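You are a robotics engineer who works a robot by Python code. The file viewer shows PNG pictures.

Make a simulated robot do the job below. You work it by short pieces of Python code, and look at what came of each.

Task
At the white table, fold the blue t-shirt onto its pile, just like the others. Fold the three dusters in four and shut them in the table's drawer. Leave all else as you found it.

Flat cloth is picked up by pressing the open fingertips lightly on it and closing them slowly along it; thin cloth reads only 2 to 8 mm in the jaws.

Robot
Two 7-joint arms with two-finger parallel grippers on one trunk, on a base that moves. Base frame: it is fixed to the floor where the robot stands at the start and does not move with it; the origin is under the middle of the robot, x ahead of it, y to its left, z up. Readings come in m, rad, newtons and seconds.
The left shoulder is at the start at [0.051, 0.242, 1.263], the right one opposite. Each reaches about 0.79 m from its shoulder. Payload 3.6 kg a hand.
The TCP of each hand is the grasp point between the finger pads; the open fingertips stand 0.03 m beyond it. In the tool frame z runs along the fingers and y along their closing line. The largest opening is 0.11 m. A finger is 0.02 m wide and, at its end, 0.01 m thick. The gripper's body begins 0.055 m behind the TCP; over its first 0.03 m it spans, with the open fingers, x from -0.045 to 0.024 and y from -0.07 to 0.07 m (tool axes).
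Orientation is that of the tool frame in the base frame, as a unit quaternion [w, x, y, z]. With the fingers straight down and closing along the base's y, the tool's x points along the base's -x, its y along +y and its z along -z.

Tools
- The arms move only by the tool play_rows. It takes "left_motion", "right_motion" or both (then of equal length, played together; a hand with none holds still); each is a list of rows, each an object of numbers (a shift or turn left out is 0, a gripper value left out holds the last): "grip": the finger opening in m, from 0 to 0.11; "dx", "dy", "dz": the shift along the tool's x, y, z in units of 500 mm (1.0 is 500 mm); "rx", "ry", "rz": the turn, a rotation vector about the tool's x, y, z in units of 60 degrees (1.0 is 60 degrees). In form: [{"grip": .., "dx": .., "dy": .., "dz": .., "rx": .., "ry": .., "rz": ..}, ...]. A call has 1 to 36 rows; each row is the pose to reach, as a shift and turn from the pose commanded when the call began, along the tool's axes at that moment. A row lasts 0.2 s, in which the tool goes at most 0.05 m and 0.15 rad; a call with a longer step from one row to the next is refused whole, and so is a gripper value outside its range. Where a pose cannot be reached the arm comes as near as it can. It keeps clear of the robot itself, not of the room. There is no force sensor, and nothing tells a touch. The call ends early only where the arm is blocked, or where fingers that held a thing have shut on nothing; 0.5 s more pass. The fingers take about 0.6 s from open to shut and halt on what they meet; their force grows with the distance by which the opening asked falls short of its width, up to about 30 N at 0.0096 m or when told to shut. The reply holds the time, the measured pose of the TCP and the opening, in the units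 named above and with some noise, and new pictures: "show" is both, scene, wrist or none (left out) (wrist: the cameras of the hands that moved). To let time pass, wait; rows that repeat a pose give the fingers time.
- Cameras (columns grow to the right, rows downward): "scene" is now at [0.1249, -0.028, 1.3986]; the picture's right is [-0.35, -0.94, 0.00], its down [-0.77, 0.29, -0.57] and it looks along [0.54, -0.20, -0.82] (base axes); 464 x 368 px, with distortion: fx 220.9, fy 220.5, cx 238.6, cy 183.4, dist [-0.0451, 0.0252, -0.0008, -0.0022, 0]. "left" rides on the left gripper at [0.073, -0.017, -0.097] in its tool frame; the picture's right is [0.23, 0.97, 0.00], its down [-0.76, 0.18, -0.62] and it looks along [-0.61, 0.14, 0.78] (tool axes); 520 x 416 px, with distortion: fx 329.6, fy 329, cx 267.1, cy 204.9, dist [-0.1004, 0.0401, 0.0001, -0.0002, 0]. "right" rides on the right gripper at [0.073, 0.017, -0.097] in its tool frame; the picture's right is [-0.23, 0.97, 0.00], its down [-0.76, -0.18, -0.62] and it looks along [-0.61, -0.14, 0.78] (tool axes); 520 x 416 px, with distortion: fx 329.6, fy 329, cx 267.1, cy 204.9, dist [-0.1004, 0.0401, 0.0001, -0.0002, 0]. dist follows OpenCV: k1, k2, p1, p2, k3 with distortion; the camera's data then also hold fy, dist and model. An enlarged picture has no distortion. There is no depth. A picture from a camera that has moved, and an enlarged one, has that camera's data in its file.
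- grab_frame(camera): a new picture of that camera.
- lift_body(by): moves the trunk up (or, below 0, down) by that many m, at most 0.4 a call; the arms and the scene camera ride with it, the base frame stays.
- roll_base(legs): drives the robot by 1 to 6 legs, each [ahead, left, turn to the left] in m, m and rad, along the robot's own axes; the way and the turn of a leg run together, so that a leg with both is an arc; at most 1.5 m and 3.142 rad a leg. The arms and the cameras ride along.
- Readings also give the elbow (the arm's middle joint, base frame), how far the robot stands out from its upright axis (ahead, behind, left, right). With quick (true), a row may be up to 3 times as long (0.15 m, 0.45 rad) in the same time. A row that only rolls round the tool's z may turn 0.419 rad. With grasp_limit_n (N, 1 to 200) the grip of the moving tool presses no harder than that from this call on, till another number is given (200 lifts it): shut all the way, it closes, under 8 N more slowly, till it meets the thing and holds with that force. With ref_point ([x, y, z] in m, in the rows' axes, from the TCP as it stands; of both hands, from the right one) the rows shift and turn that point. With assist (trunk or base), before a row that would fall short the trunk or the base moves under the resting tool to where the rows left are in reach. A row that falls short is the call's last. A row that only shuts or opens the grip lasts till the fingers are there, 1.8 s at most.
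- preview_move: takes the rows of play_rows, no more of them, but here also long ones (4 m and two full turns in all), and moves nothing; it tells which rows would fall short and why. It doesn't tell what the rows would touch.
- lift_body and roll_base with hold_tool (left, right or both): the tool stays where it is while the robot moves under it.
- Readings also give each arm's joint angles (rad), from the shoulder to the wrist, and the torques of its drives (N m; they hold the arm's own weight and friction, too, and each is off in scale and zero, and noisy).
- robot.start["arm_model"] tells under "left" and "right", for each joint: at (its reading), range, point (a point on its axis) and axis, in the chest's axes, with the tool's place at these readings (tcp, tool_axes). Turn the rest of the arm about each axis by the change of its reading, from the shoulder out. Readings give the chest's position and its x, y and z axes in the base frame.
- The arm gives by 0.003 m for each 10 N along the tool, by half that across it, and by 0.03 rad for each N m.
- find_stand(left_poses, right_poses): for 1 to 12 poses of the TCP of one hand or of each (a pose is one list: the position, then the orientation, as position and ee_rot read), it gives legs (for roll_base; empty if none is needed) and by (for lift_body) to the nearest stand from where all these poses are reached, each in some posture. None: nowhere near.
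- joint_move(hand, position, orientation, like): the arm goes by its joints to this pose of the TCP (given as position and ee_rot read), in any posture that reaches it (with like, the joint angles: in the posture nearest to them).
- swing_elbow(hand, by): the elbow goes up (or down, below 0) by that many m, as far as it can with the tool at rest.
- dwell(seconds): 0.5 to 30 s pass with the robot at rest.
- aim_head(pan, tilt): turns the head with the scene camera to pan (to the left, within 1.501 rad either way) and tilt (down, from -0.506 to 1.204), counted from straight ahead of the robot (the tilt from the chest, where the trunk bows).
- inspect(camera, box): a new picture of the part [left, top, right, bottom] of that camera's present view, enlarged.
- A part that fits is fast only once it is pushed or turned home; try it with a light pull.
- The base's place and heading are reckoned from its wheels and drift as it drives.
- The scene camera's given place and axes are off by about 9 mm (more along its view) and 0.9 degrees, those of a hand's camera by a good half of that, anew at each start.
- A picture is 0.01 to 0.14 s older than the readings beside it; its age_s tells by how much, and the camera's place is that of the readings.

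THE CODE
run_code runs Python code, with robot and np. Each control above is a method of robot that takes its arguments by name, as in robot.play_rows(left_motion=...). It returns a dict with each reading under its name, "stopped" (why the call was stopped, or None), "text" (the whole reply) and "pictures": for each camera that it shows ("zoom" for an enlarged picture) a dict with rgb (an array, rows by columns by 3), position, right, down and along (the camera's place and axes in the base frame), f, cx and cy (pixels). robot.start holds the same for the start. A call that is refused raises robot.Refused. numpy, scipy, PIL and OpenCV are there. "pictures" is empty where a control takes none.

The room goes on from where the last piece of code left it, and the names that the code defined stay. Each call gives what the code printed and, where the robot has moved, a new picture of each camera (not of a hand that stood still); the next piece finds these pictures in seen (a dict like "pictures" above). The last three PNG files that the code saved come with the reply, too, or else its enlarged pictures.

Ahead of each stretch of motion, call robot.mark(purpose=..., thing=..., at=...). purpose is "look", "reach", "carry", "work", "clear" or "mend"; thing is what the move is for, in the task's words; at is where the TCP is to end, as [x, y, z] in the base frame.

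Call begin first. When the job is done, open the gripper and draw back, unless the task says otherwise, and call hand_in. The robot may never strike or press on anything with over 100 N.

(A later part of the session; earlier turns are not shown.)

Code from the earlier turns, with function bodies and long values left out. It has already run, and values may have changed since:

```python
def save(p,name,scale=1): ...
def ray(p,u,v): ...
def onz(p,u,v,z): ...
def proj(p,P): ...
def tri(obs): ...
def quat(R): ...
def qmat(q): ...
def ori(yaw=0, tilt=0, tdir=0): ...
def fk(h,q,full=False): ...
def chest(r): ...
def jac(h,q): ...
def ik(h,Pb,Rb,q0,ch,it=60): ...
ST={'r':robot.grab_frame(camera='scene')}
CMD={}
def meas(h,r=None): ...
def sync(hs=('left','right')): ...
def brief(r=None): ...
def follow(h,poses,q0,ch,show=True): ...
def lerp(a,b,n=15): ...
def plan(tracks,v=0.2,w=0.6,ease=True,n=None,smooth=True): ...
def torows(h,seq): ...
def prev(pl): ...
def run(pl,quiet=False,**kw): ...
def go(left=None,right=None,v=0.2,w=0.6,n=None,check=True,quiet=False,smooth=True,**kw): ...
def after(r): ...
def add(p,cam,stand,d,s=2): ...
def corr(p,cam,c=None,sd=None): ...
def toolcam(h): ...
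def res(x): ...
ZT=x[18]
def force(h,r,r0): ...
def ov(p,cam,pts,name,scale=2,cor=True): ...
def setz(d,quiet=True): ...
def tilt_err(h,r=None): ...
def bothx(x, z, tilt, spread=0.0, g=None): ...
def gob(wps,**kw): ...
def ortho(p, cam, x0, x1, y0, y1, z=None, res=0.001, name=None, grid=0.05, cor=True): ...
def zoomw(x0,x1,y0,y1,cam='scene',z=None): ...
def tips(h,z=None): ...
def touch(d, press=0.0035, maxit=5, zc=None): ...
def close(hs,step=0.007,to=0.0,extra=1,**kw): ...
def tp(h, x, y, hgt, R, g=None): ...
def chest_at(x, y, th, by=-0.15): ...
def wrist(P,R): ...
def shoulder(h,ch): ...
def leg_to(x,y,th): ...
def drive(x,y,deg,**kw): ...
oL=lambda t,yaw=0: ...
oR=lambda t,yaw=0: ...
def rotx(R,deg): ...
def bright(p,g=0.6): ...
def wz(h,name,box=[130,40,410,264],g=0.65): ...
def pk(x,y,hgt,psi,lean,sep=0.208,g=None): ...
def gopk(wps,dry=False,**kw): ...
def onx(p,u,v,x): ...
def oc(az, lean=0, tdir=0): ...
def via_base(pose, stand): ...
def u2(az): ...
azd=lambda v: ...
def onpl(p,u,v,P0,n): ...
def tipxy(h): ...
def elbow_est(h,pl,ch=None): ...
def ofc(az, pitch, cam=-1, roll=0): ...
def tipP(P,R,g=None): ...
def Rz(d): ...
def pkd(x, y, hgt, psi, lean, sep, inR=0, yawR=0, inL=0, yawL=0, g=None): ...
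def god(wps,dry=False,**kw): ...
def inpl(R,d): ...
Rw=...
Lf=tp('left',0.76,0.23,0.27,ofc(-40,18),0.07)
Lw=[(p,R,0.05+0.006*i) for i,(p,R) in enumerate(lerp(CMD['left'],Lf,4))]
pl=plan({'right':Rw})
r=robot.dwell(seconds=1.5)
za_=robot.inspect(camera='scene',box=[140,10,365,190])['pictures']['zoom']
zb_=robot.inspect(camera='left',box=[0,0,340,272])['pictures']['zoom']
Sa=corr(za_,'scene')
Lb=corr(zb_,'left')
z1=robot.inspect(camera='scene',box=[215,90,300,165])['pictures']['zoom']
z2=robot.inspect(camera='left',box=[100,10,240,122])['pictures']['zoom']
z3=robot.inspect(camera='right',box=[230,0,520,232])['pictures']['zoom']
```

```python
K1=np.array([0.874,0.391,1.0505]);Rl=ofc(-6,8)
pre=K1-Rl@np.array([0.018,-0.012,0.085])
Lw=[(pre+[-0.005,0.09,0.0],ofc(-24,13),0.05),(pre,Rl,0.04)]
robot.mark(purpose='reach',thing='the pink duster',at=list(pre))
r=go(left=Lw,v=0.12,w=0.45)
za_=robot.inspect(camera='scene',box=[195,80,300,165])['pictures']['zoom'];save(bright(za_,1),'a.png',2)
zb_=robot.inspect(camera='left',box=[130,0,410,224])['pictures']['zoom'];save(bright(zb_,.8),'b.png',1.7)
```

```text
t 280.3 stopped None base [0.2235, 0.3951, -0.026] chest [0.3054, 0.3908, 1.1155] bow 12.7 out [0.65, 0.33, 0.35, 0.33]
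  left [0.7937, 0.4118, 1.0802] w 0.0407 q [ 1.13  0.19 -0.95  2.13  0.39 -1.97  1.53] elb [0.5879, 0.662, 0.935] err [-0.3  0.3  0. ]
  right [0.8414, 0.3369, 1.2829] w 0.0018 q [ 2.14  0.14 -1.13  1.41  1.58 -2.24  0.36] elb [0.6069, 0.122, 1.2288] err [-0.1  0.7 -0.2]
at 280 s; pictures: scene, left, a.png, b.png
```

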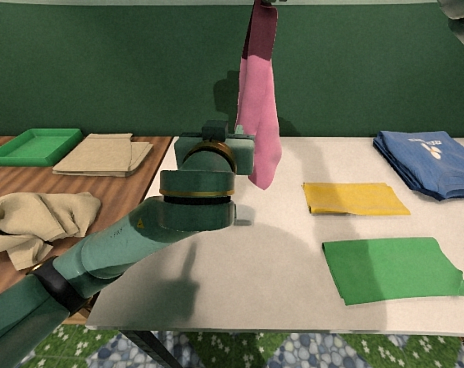

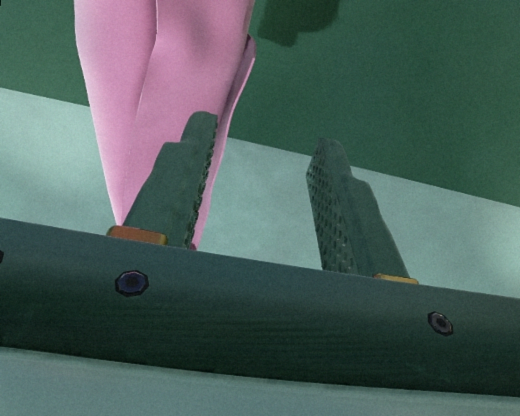

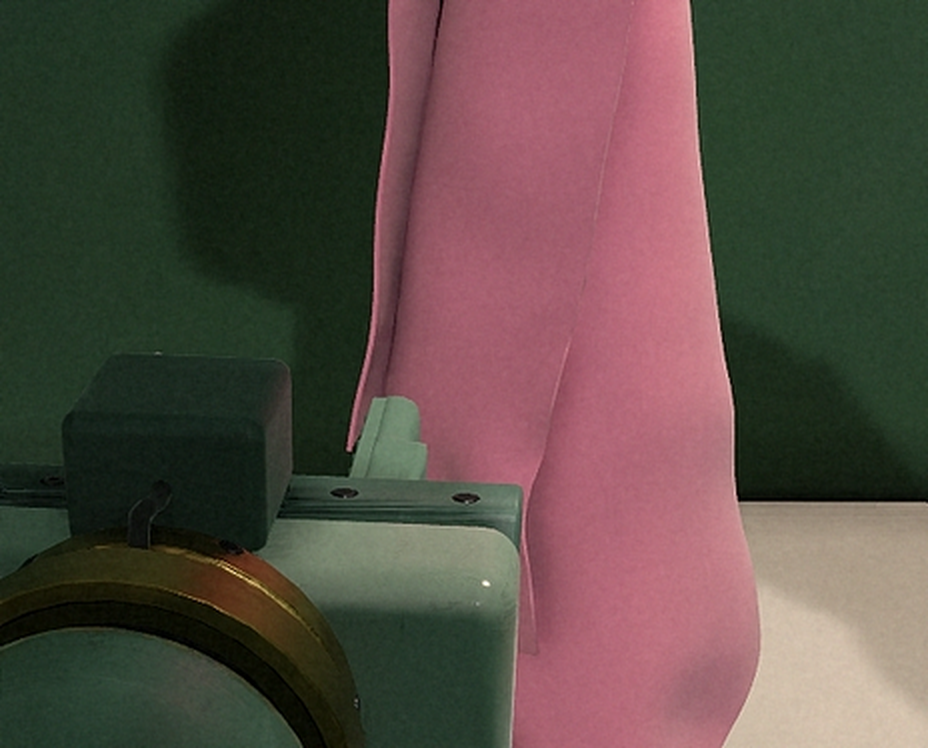

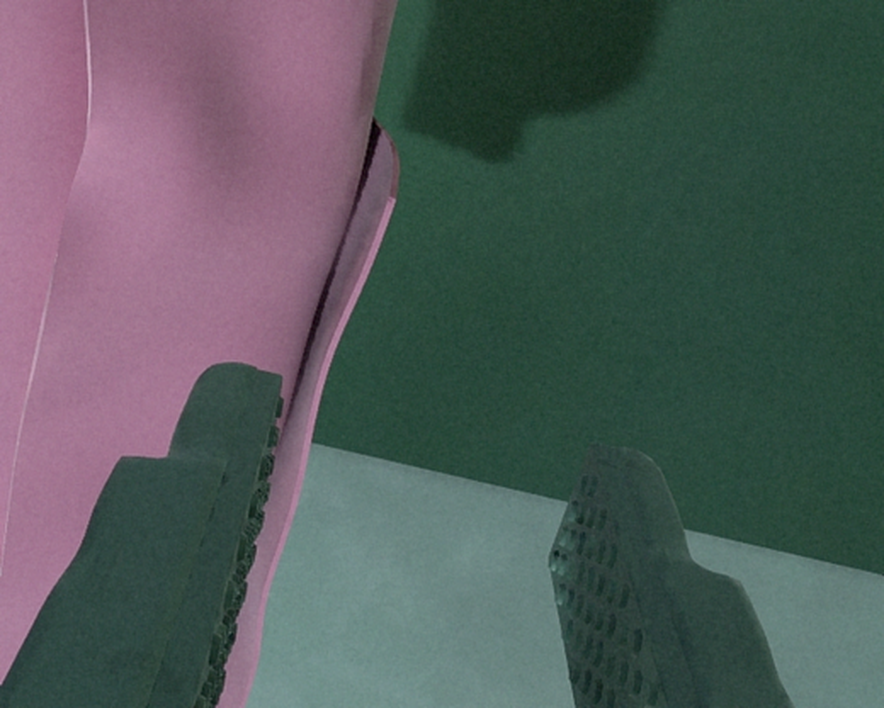

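```python
Lb0=Lb;Lb=corr(zb_,'left');Sa=corr(za_,'scene');P,R=meas('left')
for ob in ([(Lb0,474/1.7,257/1.7),(Lb,393/1.7,198/1.7)],[(Sa,349/2,450/2),(Lb,393/1.7,198/1.7)]):
    c,e=tri(ob);print(c,e,R.T@(c-P))
for zz_ in (0.08,0.09):
  for q in ((393,198),(360,290),(335,345),(305,450)): print(zz_,q,R.T@(onpl(Lb,q[0]/1.7,q[1]/1.7,P+R[:,2]*zz_,R[:,2])-P))
for q in ((373,120),(320,290),(290,410)): print('roll',q,R.T@(onpl(Lb,q[0]/1.7,q[1]/1.7,P+R[:,2]*0.115,R[:,2])-P))
for q in ((281,375),(596,446)): print('pad',q,R.T@(onpl(Lb,q[0]/1.7,q[1]/1.7,P+R[:,2]*0.03,R[:,2])-P))
```

```text
[0.8781 0.3926 1.0532] [array([ 0.8, -4.3]), array([-1.9, 10.4])] [ 0.0143 -0.0107  0.0889]
[0.8635 0.391  1.0485] [array([-5.8, -0.9]), array([-10.3,  -4.2])] [ 0.021  -0.0137  0.0753]
0.08 (393, 198) [ 0.0194 -0.0108  0.08  ]
0.08 (360, 290) [ 0.0039 -0.0134  0.08  ]
0.08 (335, 345) [-0.0065 -0.016   0.08  ]
0.08 (305, 450) [-0.0279 -0.0183  0.08  ]
0.09 (393, 198) [ 0.0169 -0.0106  0.09  ]
0.09 (360, 290) [ 0.0004 -0.0134  0.09  ]
0.09 (335, 345) [-0.0106 -0.0162  0.09  ]
0.09 (305, 450) [-0.0332 -0.0186  0.09  ]
roll (373, 120) [ 0.0232 -0.0165  0.115 ]
roll (320, 290) [-0.0099 -0.0214  0.115 ]
roll (290, 410) [-0.0374 -0.024   0.115 ]
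pad (281, 375) [ 0.0083 -0.0213  0.03  ]
pad (596, 446) [0.0076 0.0207 0.03  ]
at 280 s; pictures: none, as the robot has not moved
```

```python
P,R=CMD['left'];T=P+R@np.array([0.001,-0.001,0.08])
robot.mark(purpose='reach',thing='the pink duster',at=list(T))
r=go(left=[(T,R,0.04)],v=0.06,quiet=True)
wz('left','a.png',[130,0,410,260],0.8)
r=close(['left'],step=0.012)
wz('left','b.png',[130,0,410,260],0.8);
```

```text
t 288.9 stopped None base [0.2235, 0.3951, -0.026] chest [0.3054, 0.3911, 1.1158] bow 12.6 out [0.67, 0.33, 0.35, 0.33]
  left [0.8722, 0.403, 1.0679] w 0.002 q [ 1.25  0.22 -1.    1.83  0.3  -1.64  1.5 ] elb [0.6049, 0.6689, 0.9659] err [-0.4  0.8 -0.1]
  right [0.8416, 0.3371, 1.2827] w 0.0018 q [ 2.14  0.15 -1.13  1.41  1.58 -2.24  0.36] elb [0.6069, 0.122, 1.2288] err [ 0.1  0.9 -0.4]
at 289 s; pictures: scene, left, a.png, b.png
```

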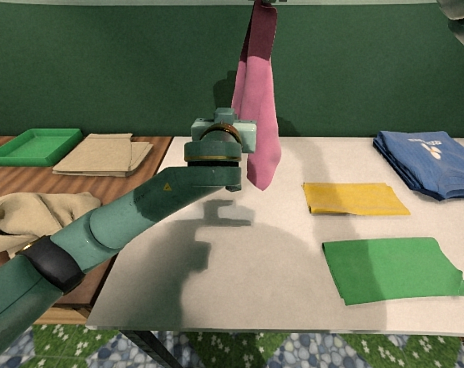

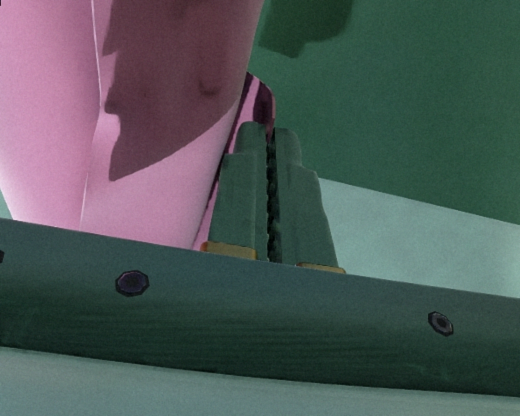

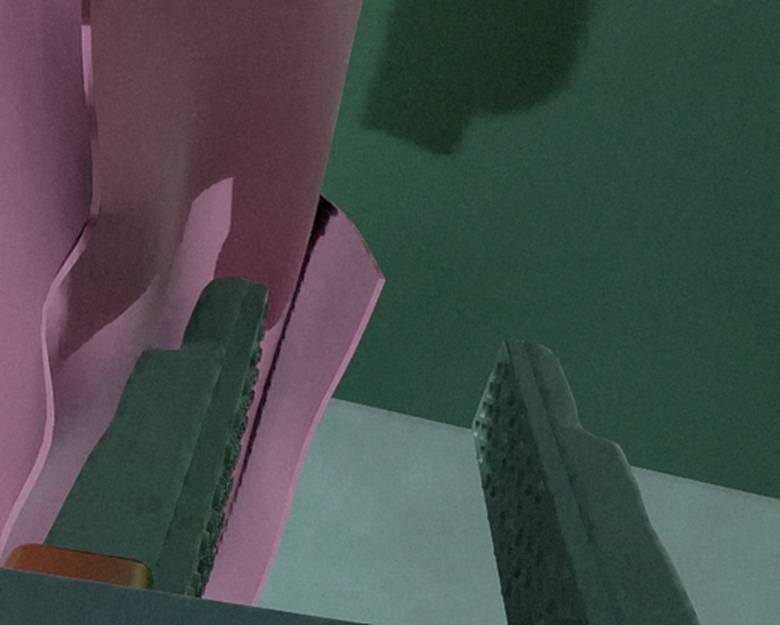

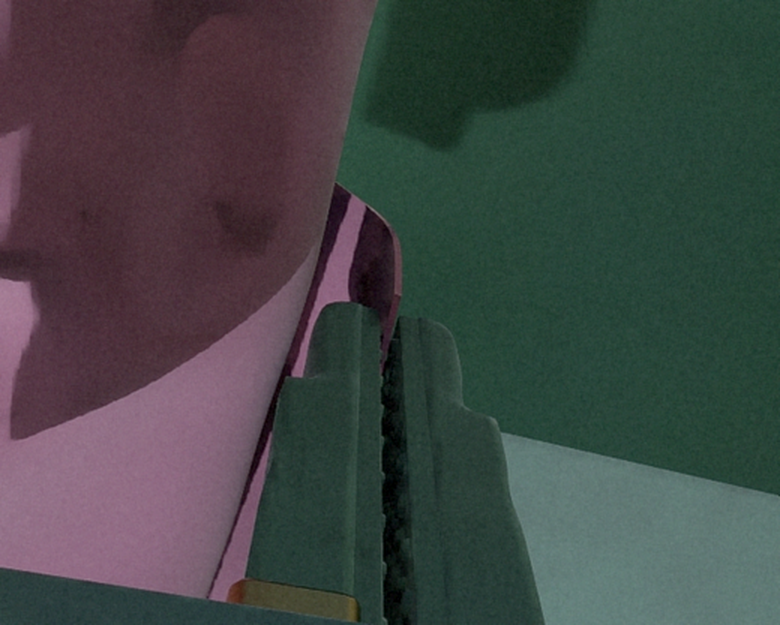

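```python
Le,Re=pkd(0.77,0.39,0.36,-1.5,45,0.195,15)
tl,tr=tipxy('left'),tipxy('right');print(np.linalg.norm(tl-tr))
Lm=lerp(CMD['left'],Le,3)[0];Rm=lerp(CMD['right'],Re,3)[0]
Lm=tipP([0.84,0.465,1.10],Lm[1]);Rm=tipP([0.825,0.31,1.215],Rm[1])
robot.mark(purpose='work',thing='the pink duster',at=list(Le[0]))
r=go(left=[Lm,Le],right=[Rm,Re],v=0.11,w=0.5)
z=robot.inspect(camera='scene',box=[110,30,380,246])['pictures']['zoom'];save(bright(z,.9),'c.png',2)
wz('right','b.png',[170,30,450,254],0.8);
```

```text
0.21723067443052801
t 293.1 stopped None base [0.2235, 0.3951, -0.026] chest [0.3054, 0.3911, 1.1151] bow 12.7 out [0.55, 0.33, 0.44, 0.46]
  left [0.7517, 0.4889, 1.1645] w 0.002 q [ 1.99  0.52 -1.13  2.02  2.06 -2.4   0.66] elb [0.6103, 0.7559, 1.1789] err [ 0.4  0.9 -0.2]
  right [0.7467, 0.2863, 1.1586] w 0.0018 q [ 1.84  0.57 -0.99  2.06  1.88 -2.09  0.38] elb [0.5881, -0.006, 1.1399] err [-0.1  1.   0.1]
at 294 s; pictures: scene, right, left, c.png, b.png
```

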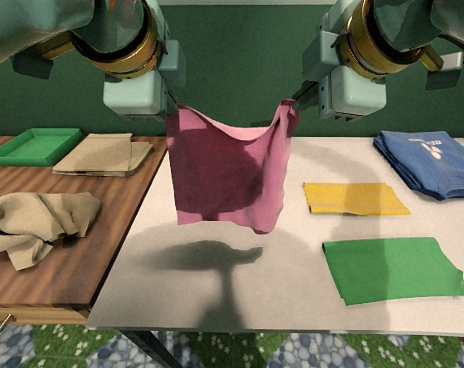

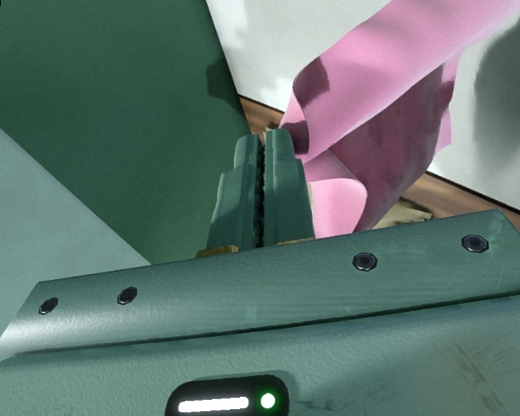

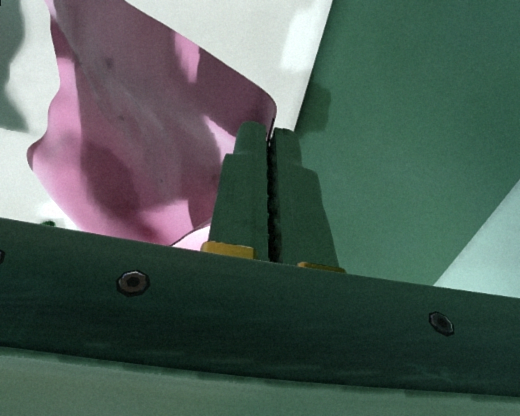

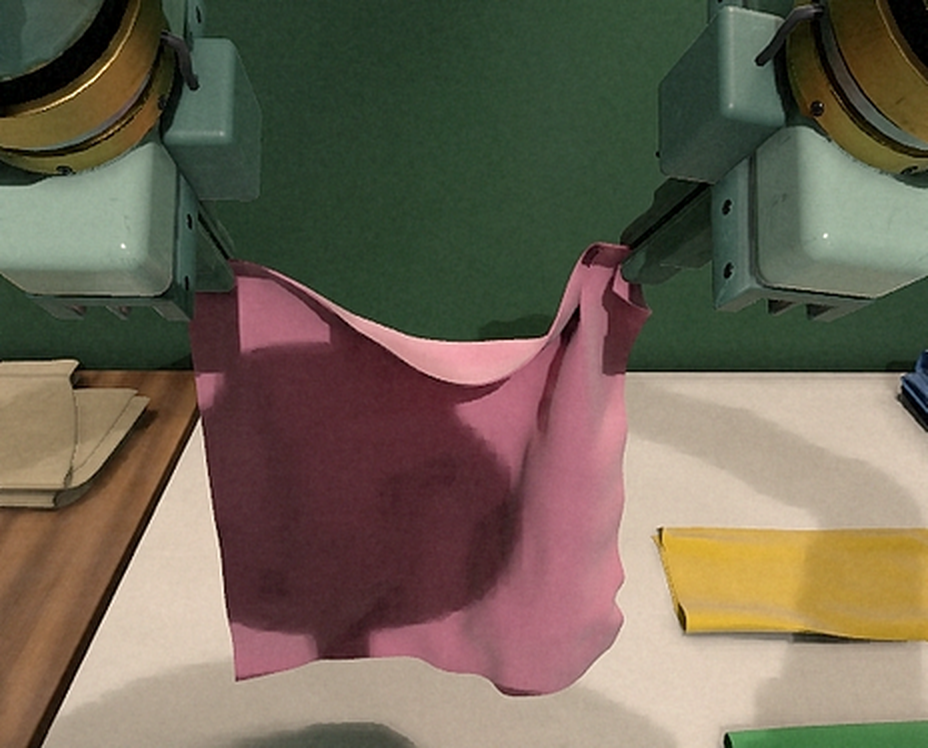

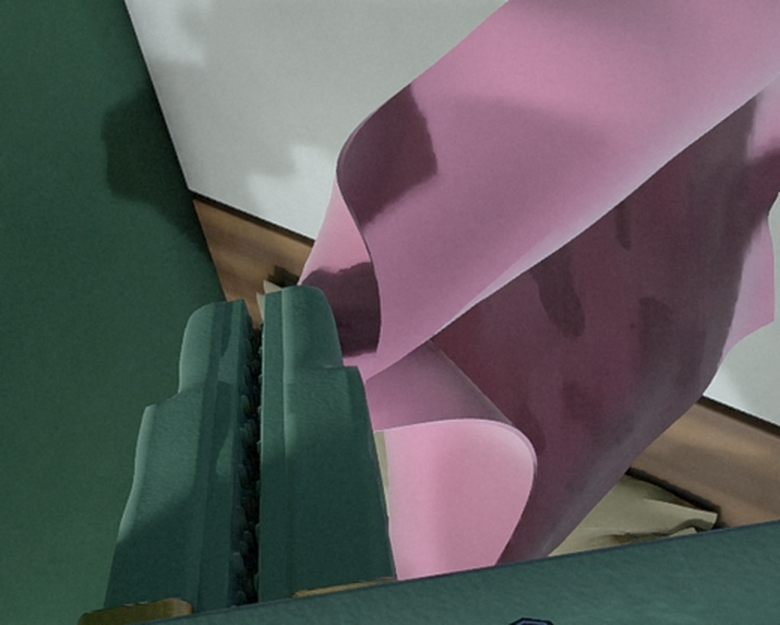

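```python
r=god([(0.77,0.39,0.36,-1.5,35,0.235,5)],v=0.05,w=0.25)
z=robot.inspect(camera='scene',box=[130,40,360,240])['pictures']['zoom'];save(bright(z,.9),'c.png',2)
z1=robot.inspect(camera='scene',box=[260,70,340,134])['pictures']['zoom'];save(bright(z1,.7),'a.png',2)
```

```text
t 297.3 stopped None base [0.2235, 0.3951, -0.026] chest [0.305, 0.3911, 1.1159] bow 12.6 out [0.55, 0.33, 0.45, 0.45]
  left [0.7563, 0.5084, 1.168] w 0.002 q [ 2.02  0.54 -1.13  1.88  2.25 -2.42  0.58] elb [0.6049, 0.763, 1.1881] err [ 0.4  0.5 -0.1]
  right [0.7497, 0.2706, 1.162] w 0.0018 q [ 2.02  0.54 -1.15  1.9   2.14 -2.23  0.48] elb [0.584, 0.003, 1.188] err [-0.   0.2 -0.5]
at 298 s; pictures: scene, right, left, c.png, a.png
```

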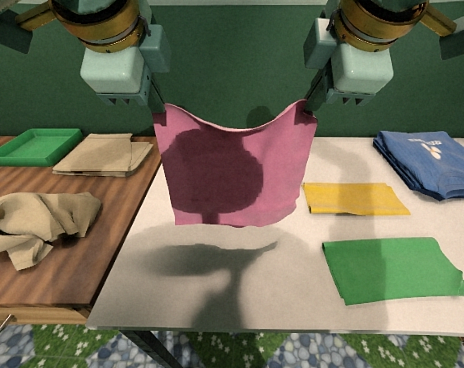

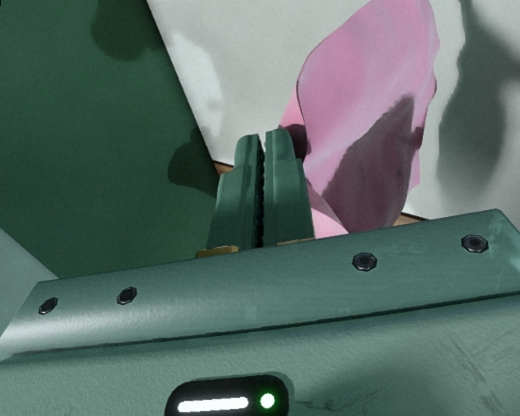

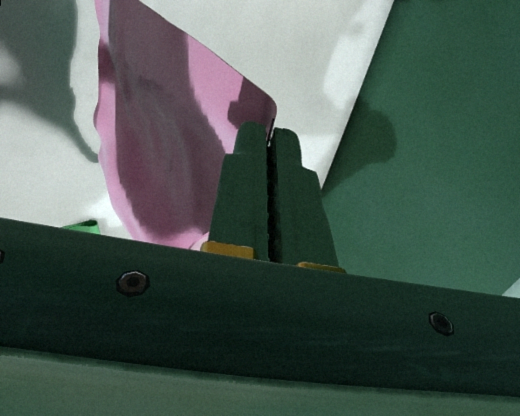

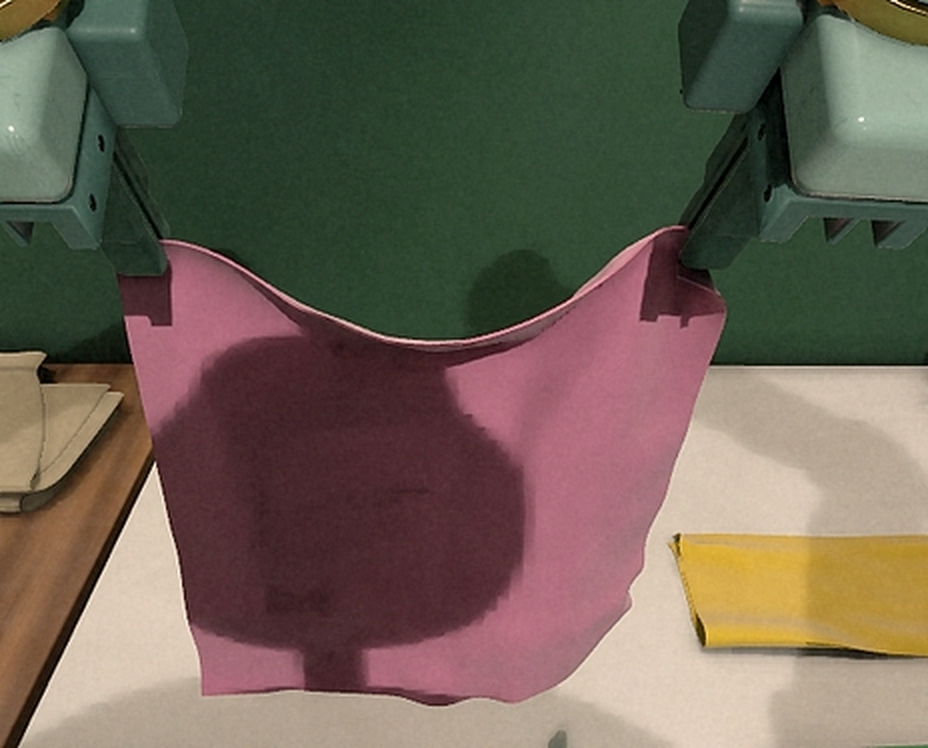

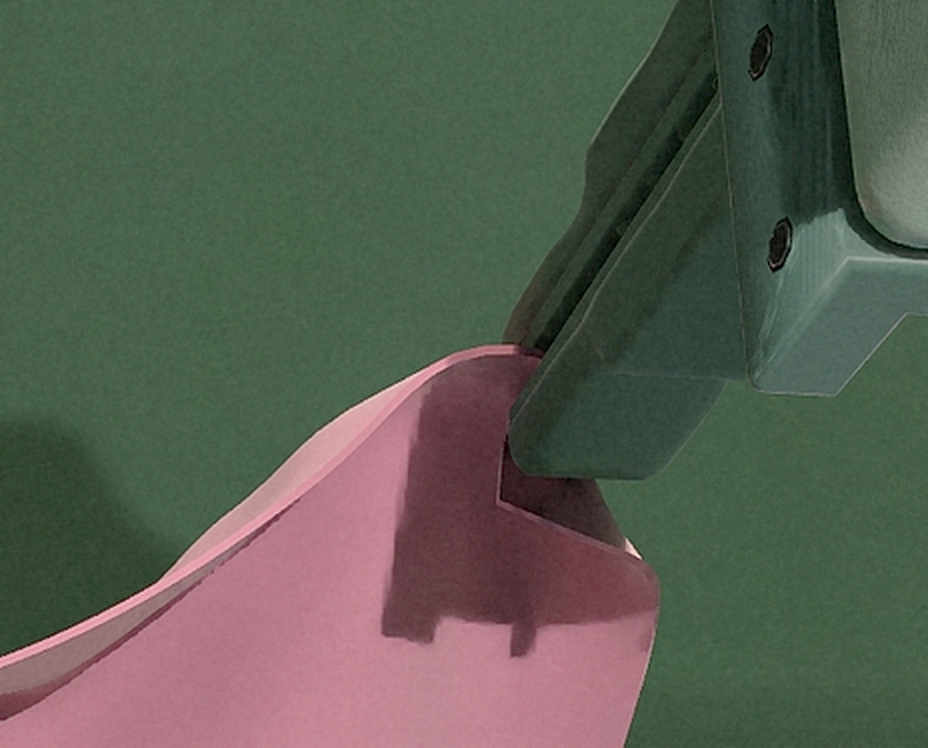

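```python
r=god([(0.76,0.39,0.36,-1.5,28,0.258,0)],v=0.05,w=0.25)
z=robot.inspect(camera='scene',box=[120,50,360,250])['pictures']['zoom'];save(bright(z,.9),'c.png',2)
wz('right','b.png',[220,0,520,240],0.8);
```

```text
t 300.9 stopped None base [0.2235, 0.3951, -0.026] chest [0.3051, 0.3912, 1.1159] bow 12.7 out [0.54, 0.33, 0.46, 0.44]
  left [0.7497, 0.5193, 1.1697] w 0.002 q [ 2.08  0.56 -1.17  1.82  2.4  -2.43  0.56] elb [0.598, 0.769, 1.2011] err [ 0.4 -0.  -0.3]
  right [0.7428, 0.2627, 1.1644] w 0.0018 q [ 2.14  0.52 -1.27  1.8   2.34 -2.3   0.53] elb [0.578, 0.0098, 1.217] err [ 0.3  1.3 -0.1]
at 301 s; pictures: scene, right, left, c.png, b.png
```

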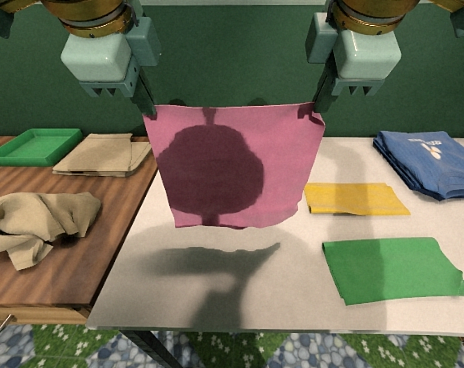

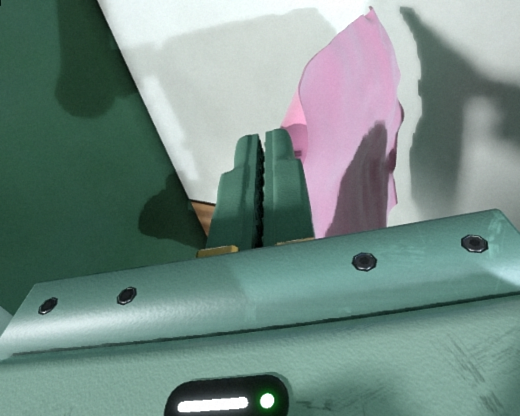

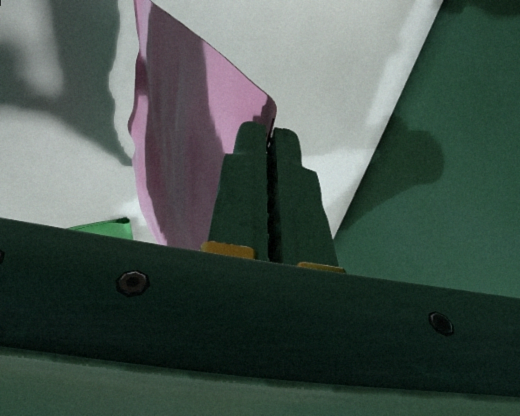

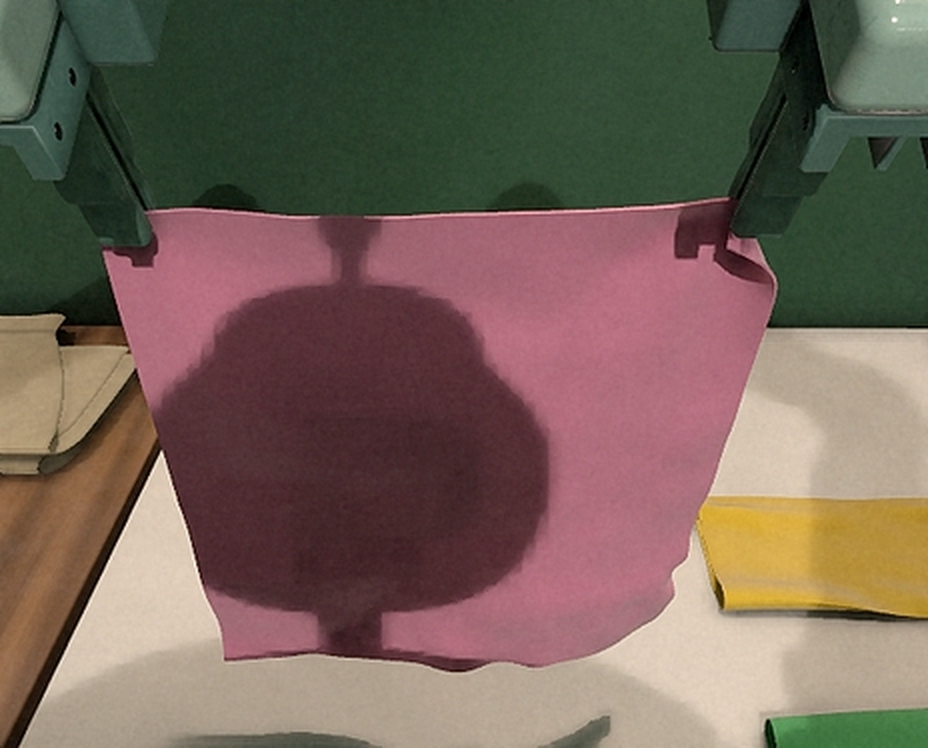

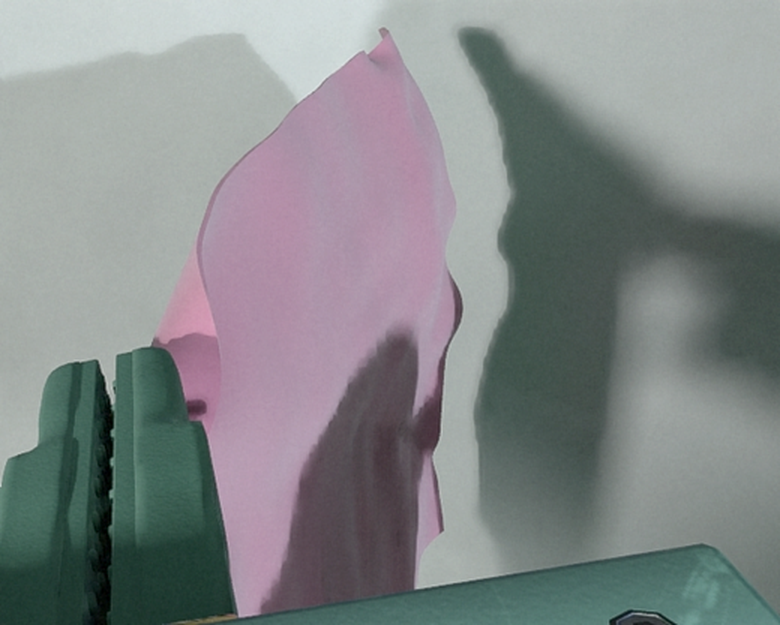

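```python
s=0.257
robot.mark(purpose='work',thing='the pink duster',at=[0.68,0.52,0.93])
r=god([(0.88,0.39,0.325,-1.5,35,s),(0.915,0.39,0.30,-1.5,35,s)],v=0.09,quiet=True)
r=god([(0.83,0.391,0.245,-1.5,25,s),(0.685,0.394,0.112,-1.5,8,s)],v=0.11)
z=robot.inspect(camera='scene',box=[120,170,350,320])['pictures']['zoom'];save(bright(z,.8),'c.png',2)
```

```text
t 307.7 stopped None base [0.2235, 0.3951, -0.026] chest [0.3054, 0.391, 1.1148] bow 12.7 out [0.5, 0.33, 0.48, 0.46]
  left [0.6841, 0.5231, 0.9251] w 0.002 q [ 1.52  0.67 -1.25  2.12  2.12 -2.23  0.6 ] elb [0.5901, 0.7979, 1.0499] err [-0.1  0.5 -0.1]
  right [0.6776, 0.2662, 0.9199] w 0.0018 q [ 1.6   0.6  -1.36  2.08  2.08 -2.13  0.61] elb [0.583, -0.011, 1.0652] err [0.1 0.5 0.2]
at 308 s; pictures: scene, right, left, c.png
```

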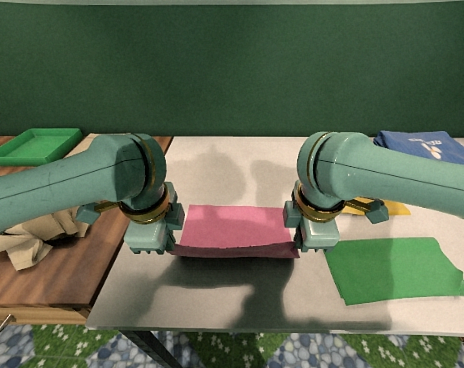

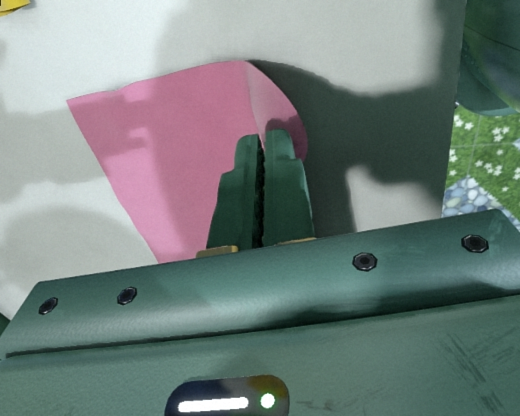

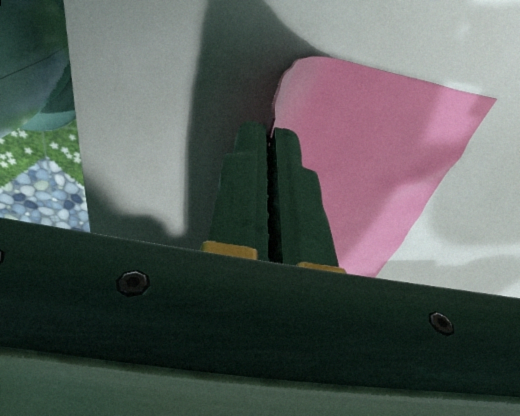

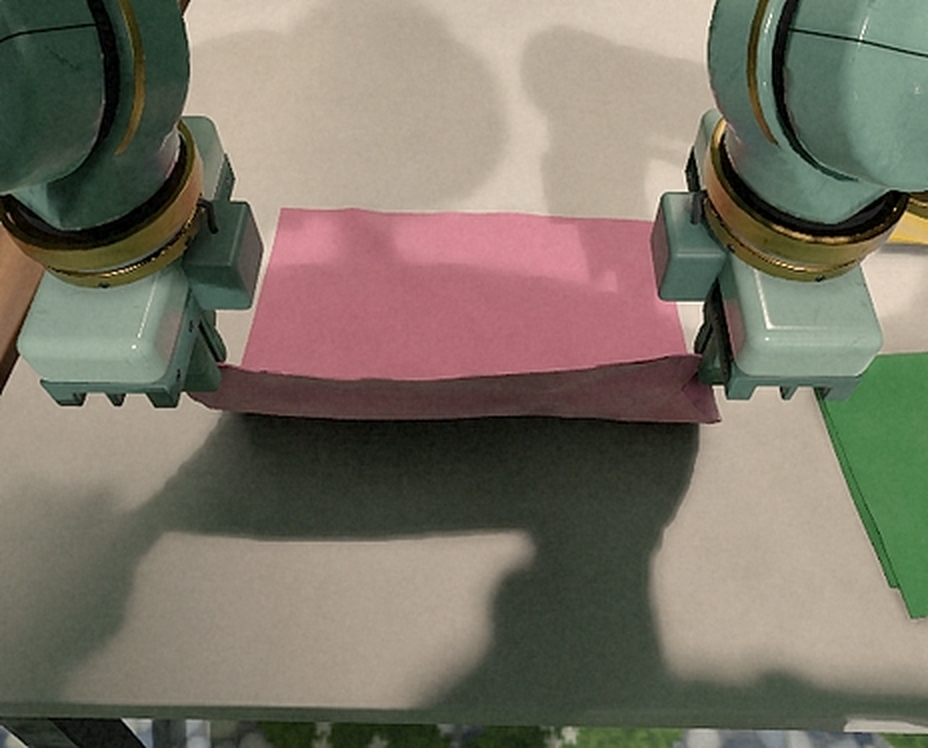

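```python
cl=onz(corr(seen['left'],'left'),497,99,ZT+.002)[:2];cr=onz(corr(seen['right'],'right'),66,100,ZT+.002)[:2];psi=azd(cl-cr)-90;print(cl,cr,np.linalg.norm(cl-cr),psi)
f_,l_=u2(psi),u2(psi+90)
eL=cl-0.02*f_-0.018*l_;eR=cr-0.012*f_+0.021*l_;print(np.linalg.norm(eL-eR))
Lw=[tp('left',0.73,(0.523+eL[1])/2,0.09,oc(psi+90,5,psi)),tp('left',*(eL-0.035*f_),0.052,oc(psi+90,3,psi)),tp('left',*(eL-0.003*f_),0.016,oc(psi+90))]
Rw=[tp('right',0.725,(0.266+eR[1])/2,0.09,oc(psi-90,5,psi)),tp('right',*(eR-0.035*f_),0.052,oc(psi-90,3,psi)),tp('right',*(eR-0.003*f_),0.018,oc(psi-90))]
robot.mark(purpose='work',thing='the pink duster',at=list(Lw[-1][0]))
r=go(left=Lw,right=Rw,v=0.09,w=0.4)
zl=wz('left','a.png',[110,20,410,260],.8);zr=wz('right','b.png',[130,20,430,260],.8);
z=robot.inspect(camera='scene',box=[140,160,350,294])['pictures']['zoom'];save(bright(z,.8),'c.png',2)
```

```text
[0.903  0.5315] [0.8772 0.2434] 0.28920912459585324 -5.12514325694363
0.2503369849443409
t 311.2 stopped None base [0.2235, 0.3951, -0.026] chest [0.3052, 0.391, 1.1152] bow 12.7 out [0.7, 0.33, 0.35, 0.34]
  left [0.8789, 0.5164, 0.8298] w 0.002 q [ 1.41  0.19 -1.03  0.88  1.68 -2.05 -0.38] elb [0.6261, 0.658, 1.0098] err [0.4 0.8 0.3]
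  right [0.8636, 0.2668, 0.8265] w 0.0018 q [ 1.46  0.16 -1.19  0.9   1.76 -1.96 -0.21] elb [0.616, 0.117, 1.02] err [-0.5  1.1  0.5]
at 311 s; pictures: scene, right, left, a.png, b.png, c.png
```

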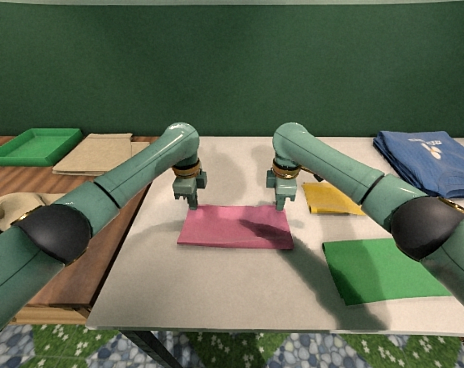

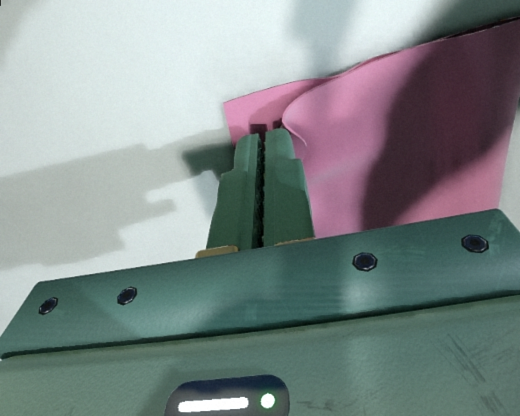

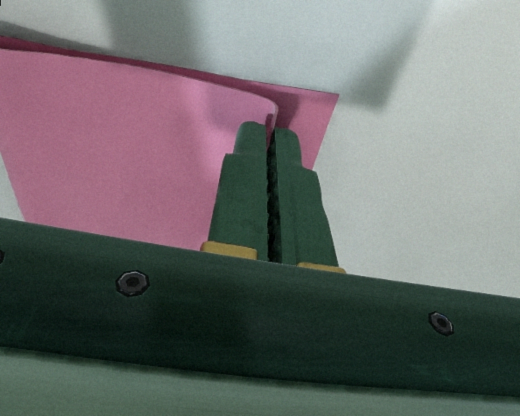

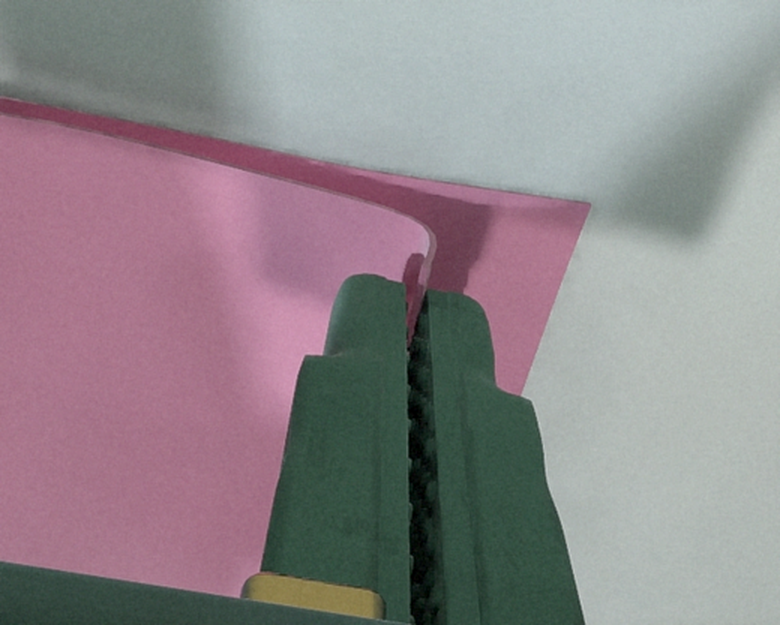

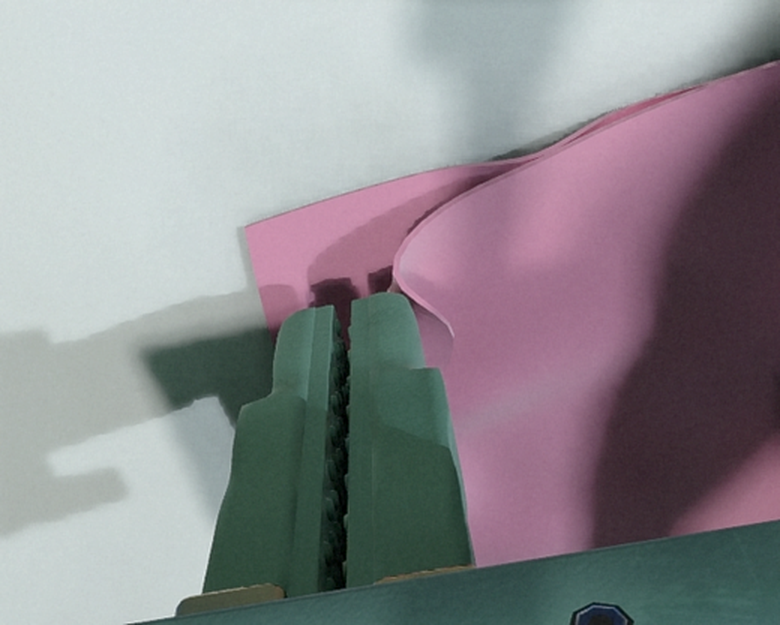

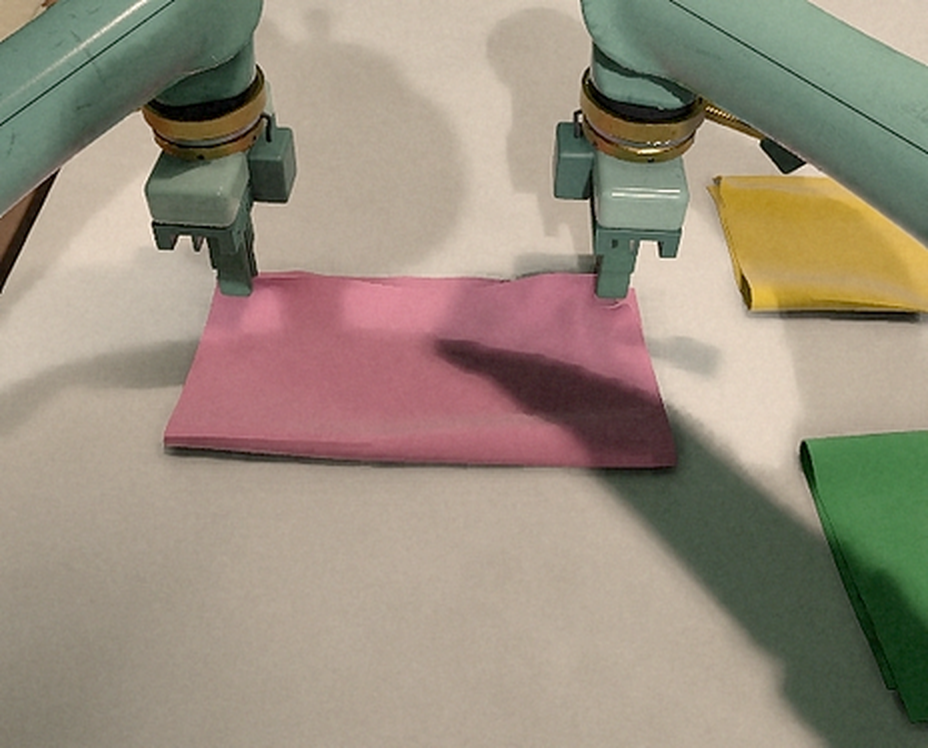

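```python
eL=eL+0.003*f_+0.002*l_;eR=eR+0.002*f_
r=go(left=[tp('left',*eL,0.009,oc(psi+90))],right=[tp('right',*eR,0.014,oc(psi-90))],v=0.04,quiet=True)
d=u2(psi-35)
Lw=[tp('left',*(eL+0.013*f_),0.008,oc(psi+90),0.026),tp('left',*(eL+0.032*f_),0.010,oc(psi+90,3,psi),0.035),tp('left',*(eL+0.03*f_),0.05,oc(psi+90,8,psi),0.04),tp('left',0.75,0.66,0.2,oc(90,20,0),0.05)]
Rw=[tp('right',*(eR+0.004*f_),0.012,oc(psi-90),0.026),tp('right',*(eR+0.036*d),0.011,oc(psi-90,3,psi),0.03),tp('right',*(eR+0.035*d),0.05,oc(psi-90,8,psi),0.04),tp('right',0.76,0.17,0.17,oc(-110,15,0),0.04)]
robot.mark(purpose='clear',thing='the pink duster',at=list(Lw[-1][0]))
r=go(left=Lw[:3],right=Rw[:3],v=0.06,quiet=True)
r=go(left=Lw[3:],right=Rw[3:],v=0.18)
z=robot.inspect(camera='scene',box=[150,170,330,280])['pictures']['zoom'];save(bright(z,.8),'c.png',2)
ortho(bright(z,.8),'scene',0.68,0.96,0.19,0.59,z=ZT+.003,res=0.0006,name='b.png');
```

```text
t 316.7 stopped None base [0.2235, 0.3951, -0.026] chest [0.305, 0.3911, 1.1161] bow 12.6 out [0.58, 0.33, 0.57, 0.52]
  left [0.7393, 0.6603, 1.0115] w 0.0502 q [ 1.51  1.01 -0.95  2.08  2.12 -2.24  0.2 ] elb [0.5209, 0.878, 1.0772] err [-0.4  0.3 -0.2]
  right [0.7516, 0.171, 0.9767] w 0.0388 q [ 1.64  0.8  -1.22  1.94  2.05 -2.11  0.55] elb [0.5473, -0.0619, 1.0858] err [-0.6  1.  -0.3]
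at 317 s; pictures: scene, right, left, c.png, b.png
```

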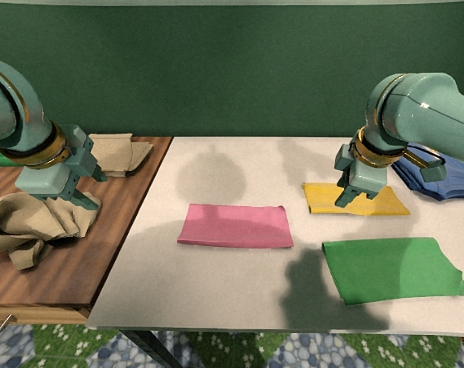

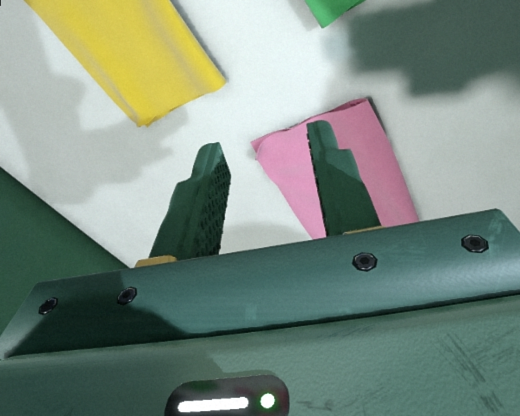

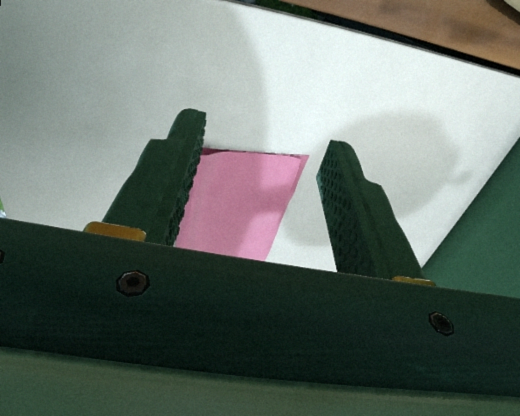

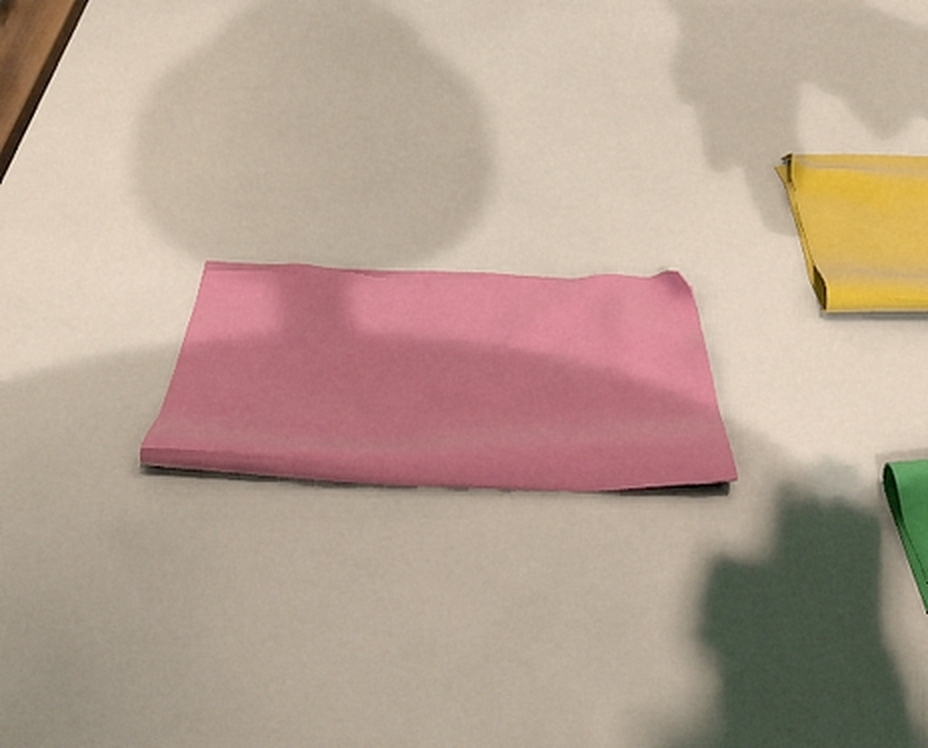

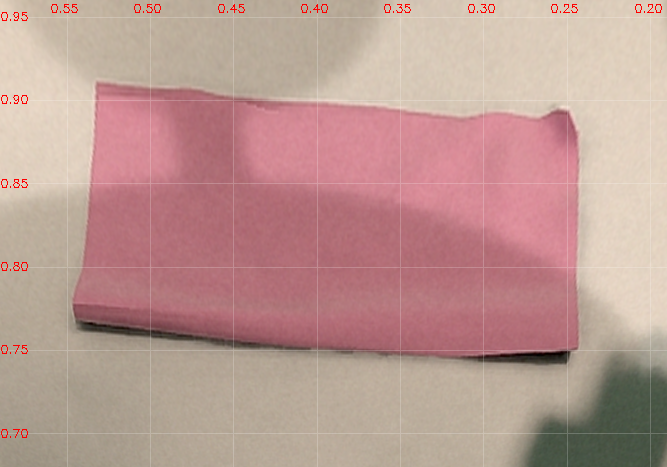

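```python
robot.mark(purpose='reach',thing="the table's drawer",at=[0.49,-0.42,0.72])
r=drive(-0.05,-0.02,-12)
r=robot.aim_head(pan=-0.35,tilt=0.75);ST['r']=r
SD=r['pictures']['scene']
```

```text
t 320.4 stopped None base [-0.0456, -0.0281, -0.21] chest [0.0284, -0.0421, 1.1165] bow 12.6 out [0.58, 0.32, 0.57, 0.52]
  left [0.5044, 0.1442, 1.0118] w 0.0502 q [ 1.51  1.   -0.96  2.08  2.12 -2.25  0.2 ] elb [0.33, 0.398, 1.0769] err [0. 0. 0.]
  right [0.4288, -0.3395, 0.9767] w 0.0388 q [ 1.64  0.8  -1.22  1.93  2.05 -2.11  0.54] elb [0.1851, -0.5309, 1.0858] err [0. 0. 0.]
at 322 s; pictures: scene, right, left
```

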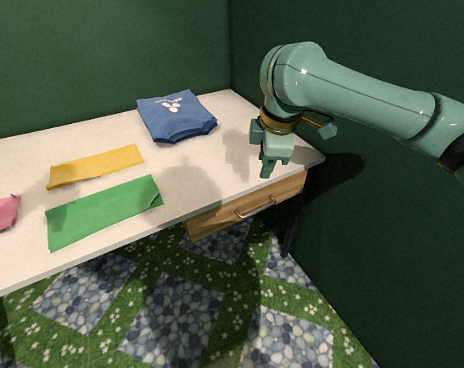

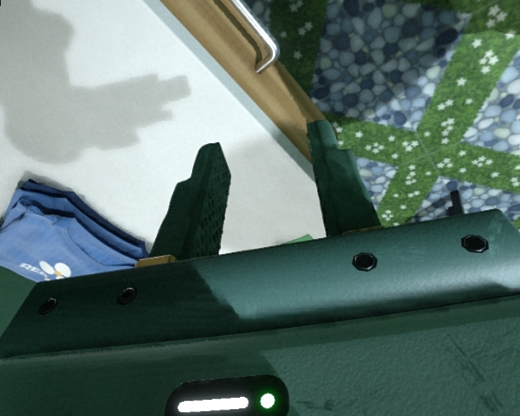

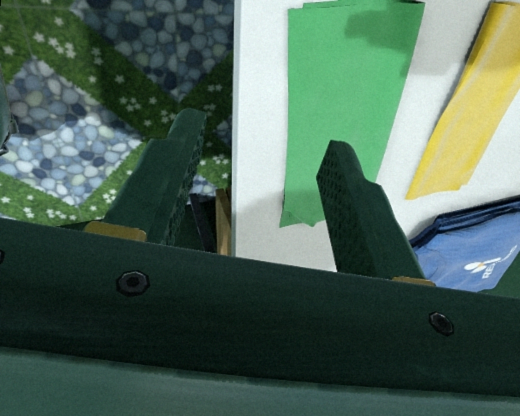

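```python
zd=robot.inspect(camera='scene',box=[175,135,335,262])['pictures']['zoom'];save(bright(zd,.7),'a.png',2)
zh=robot.inspect(camera='right',box=[160,0,360,160])['pictures']['zoom'];save(bright(zh,.7),'b.png',1.5)
```

```text
at 322 s; pictures: a.png, b.png
```

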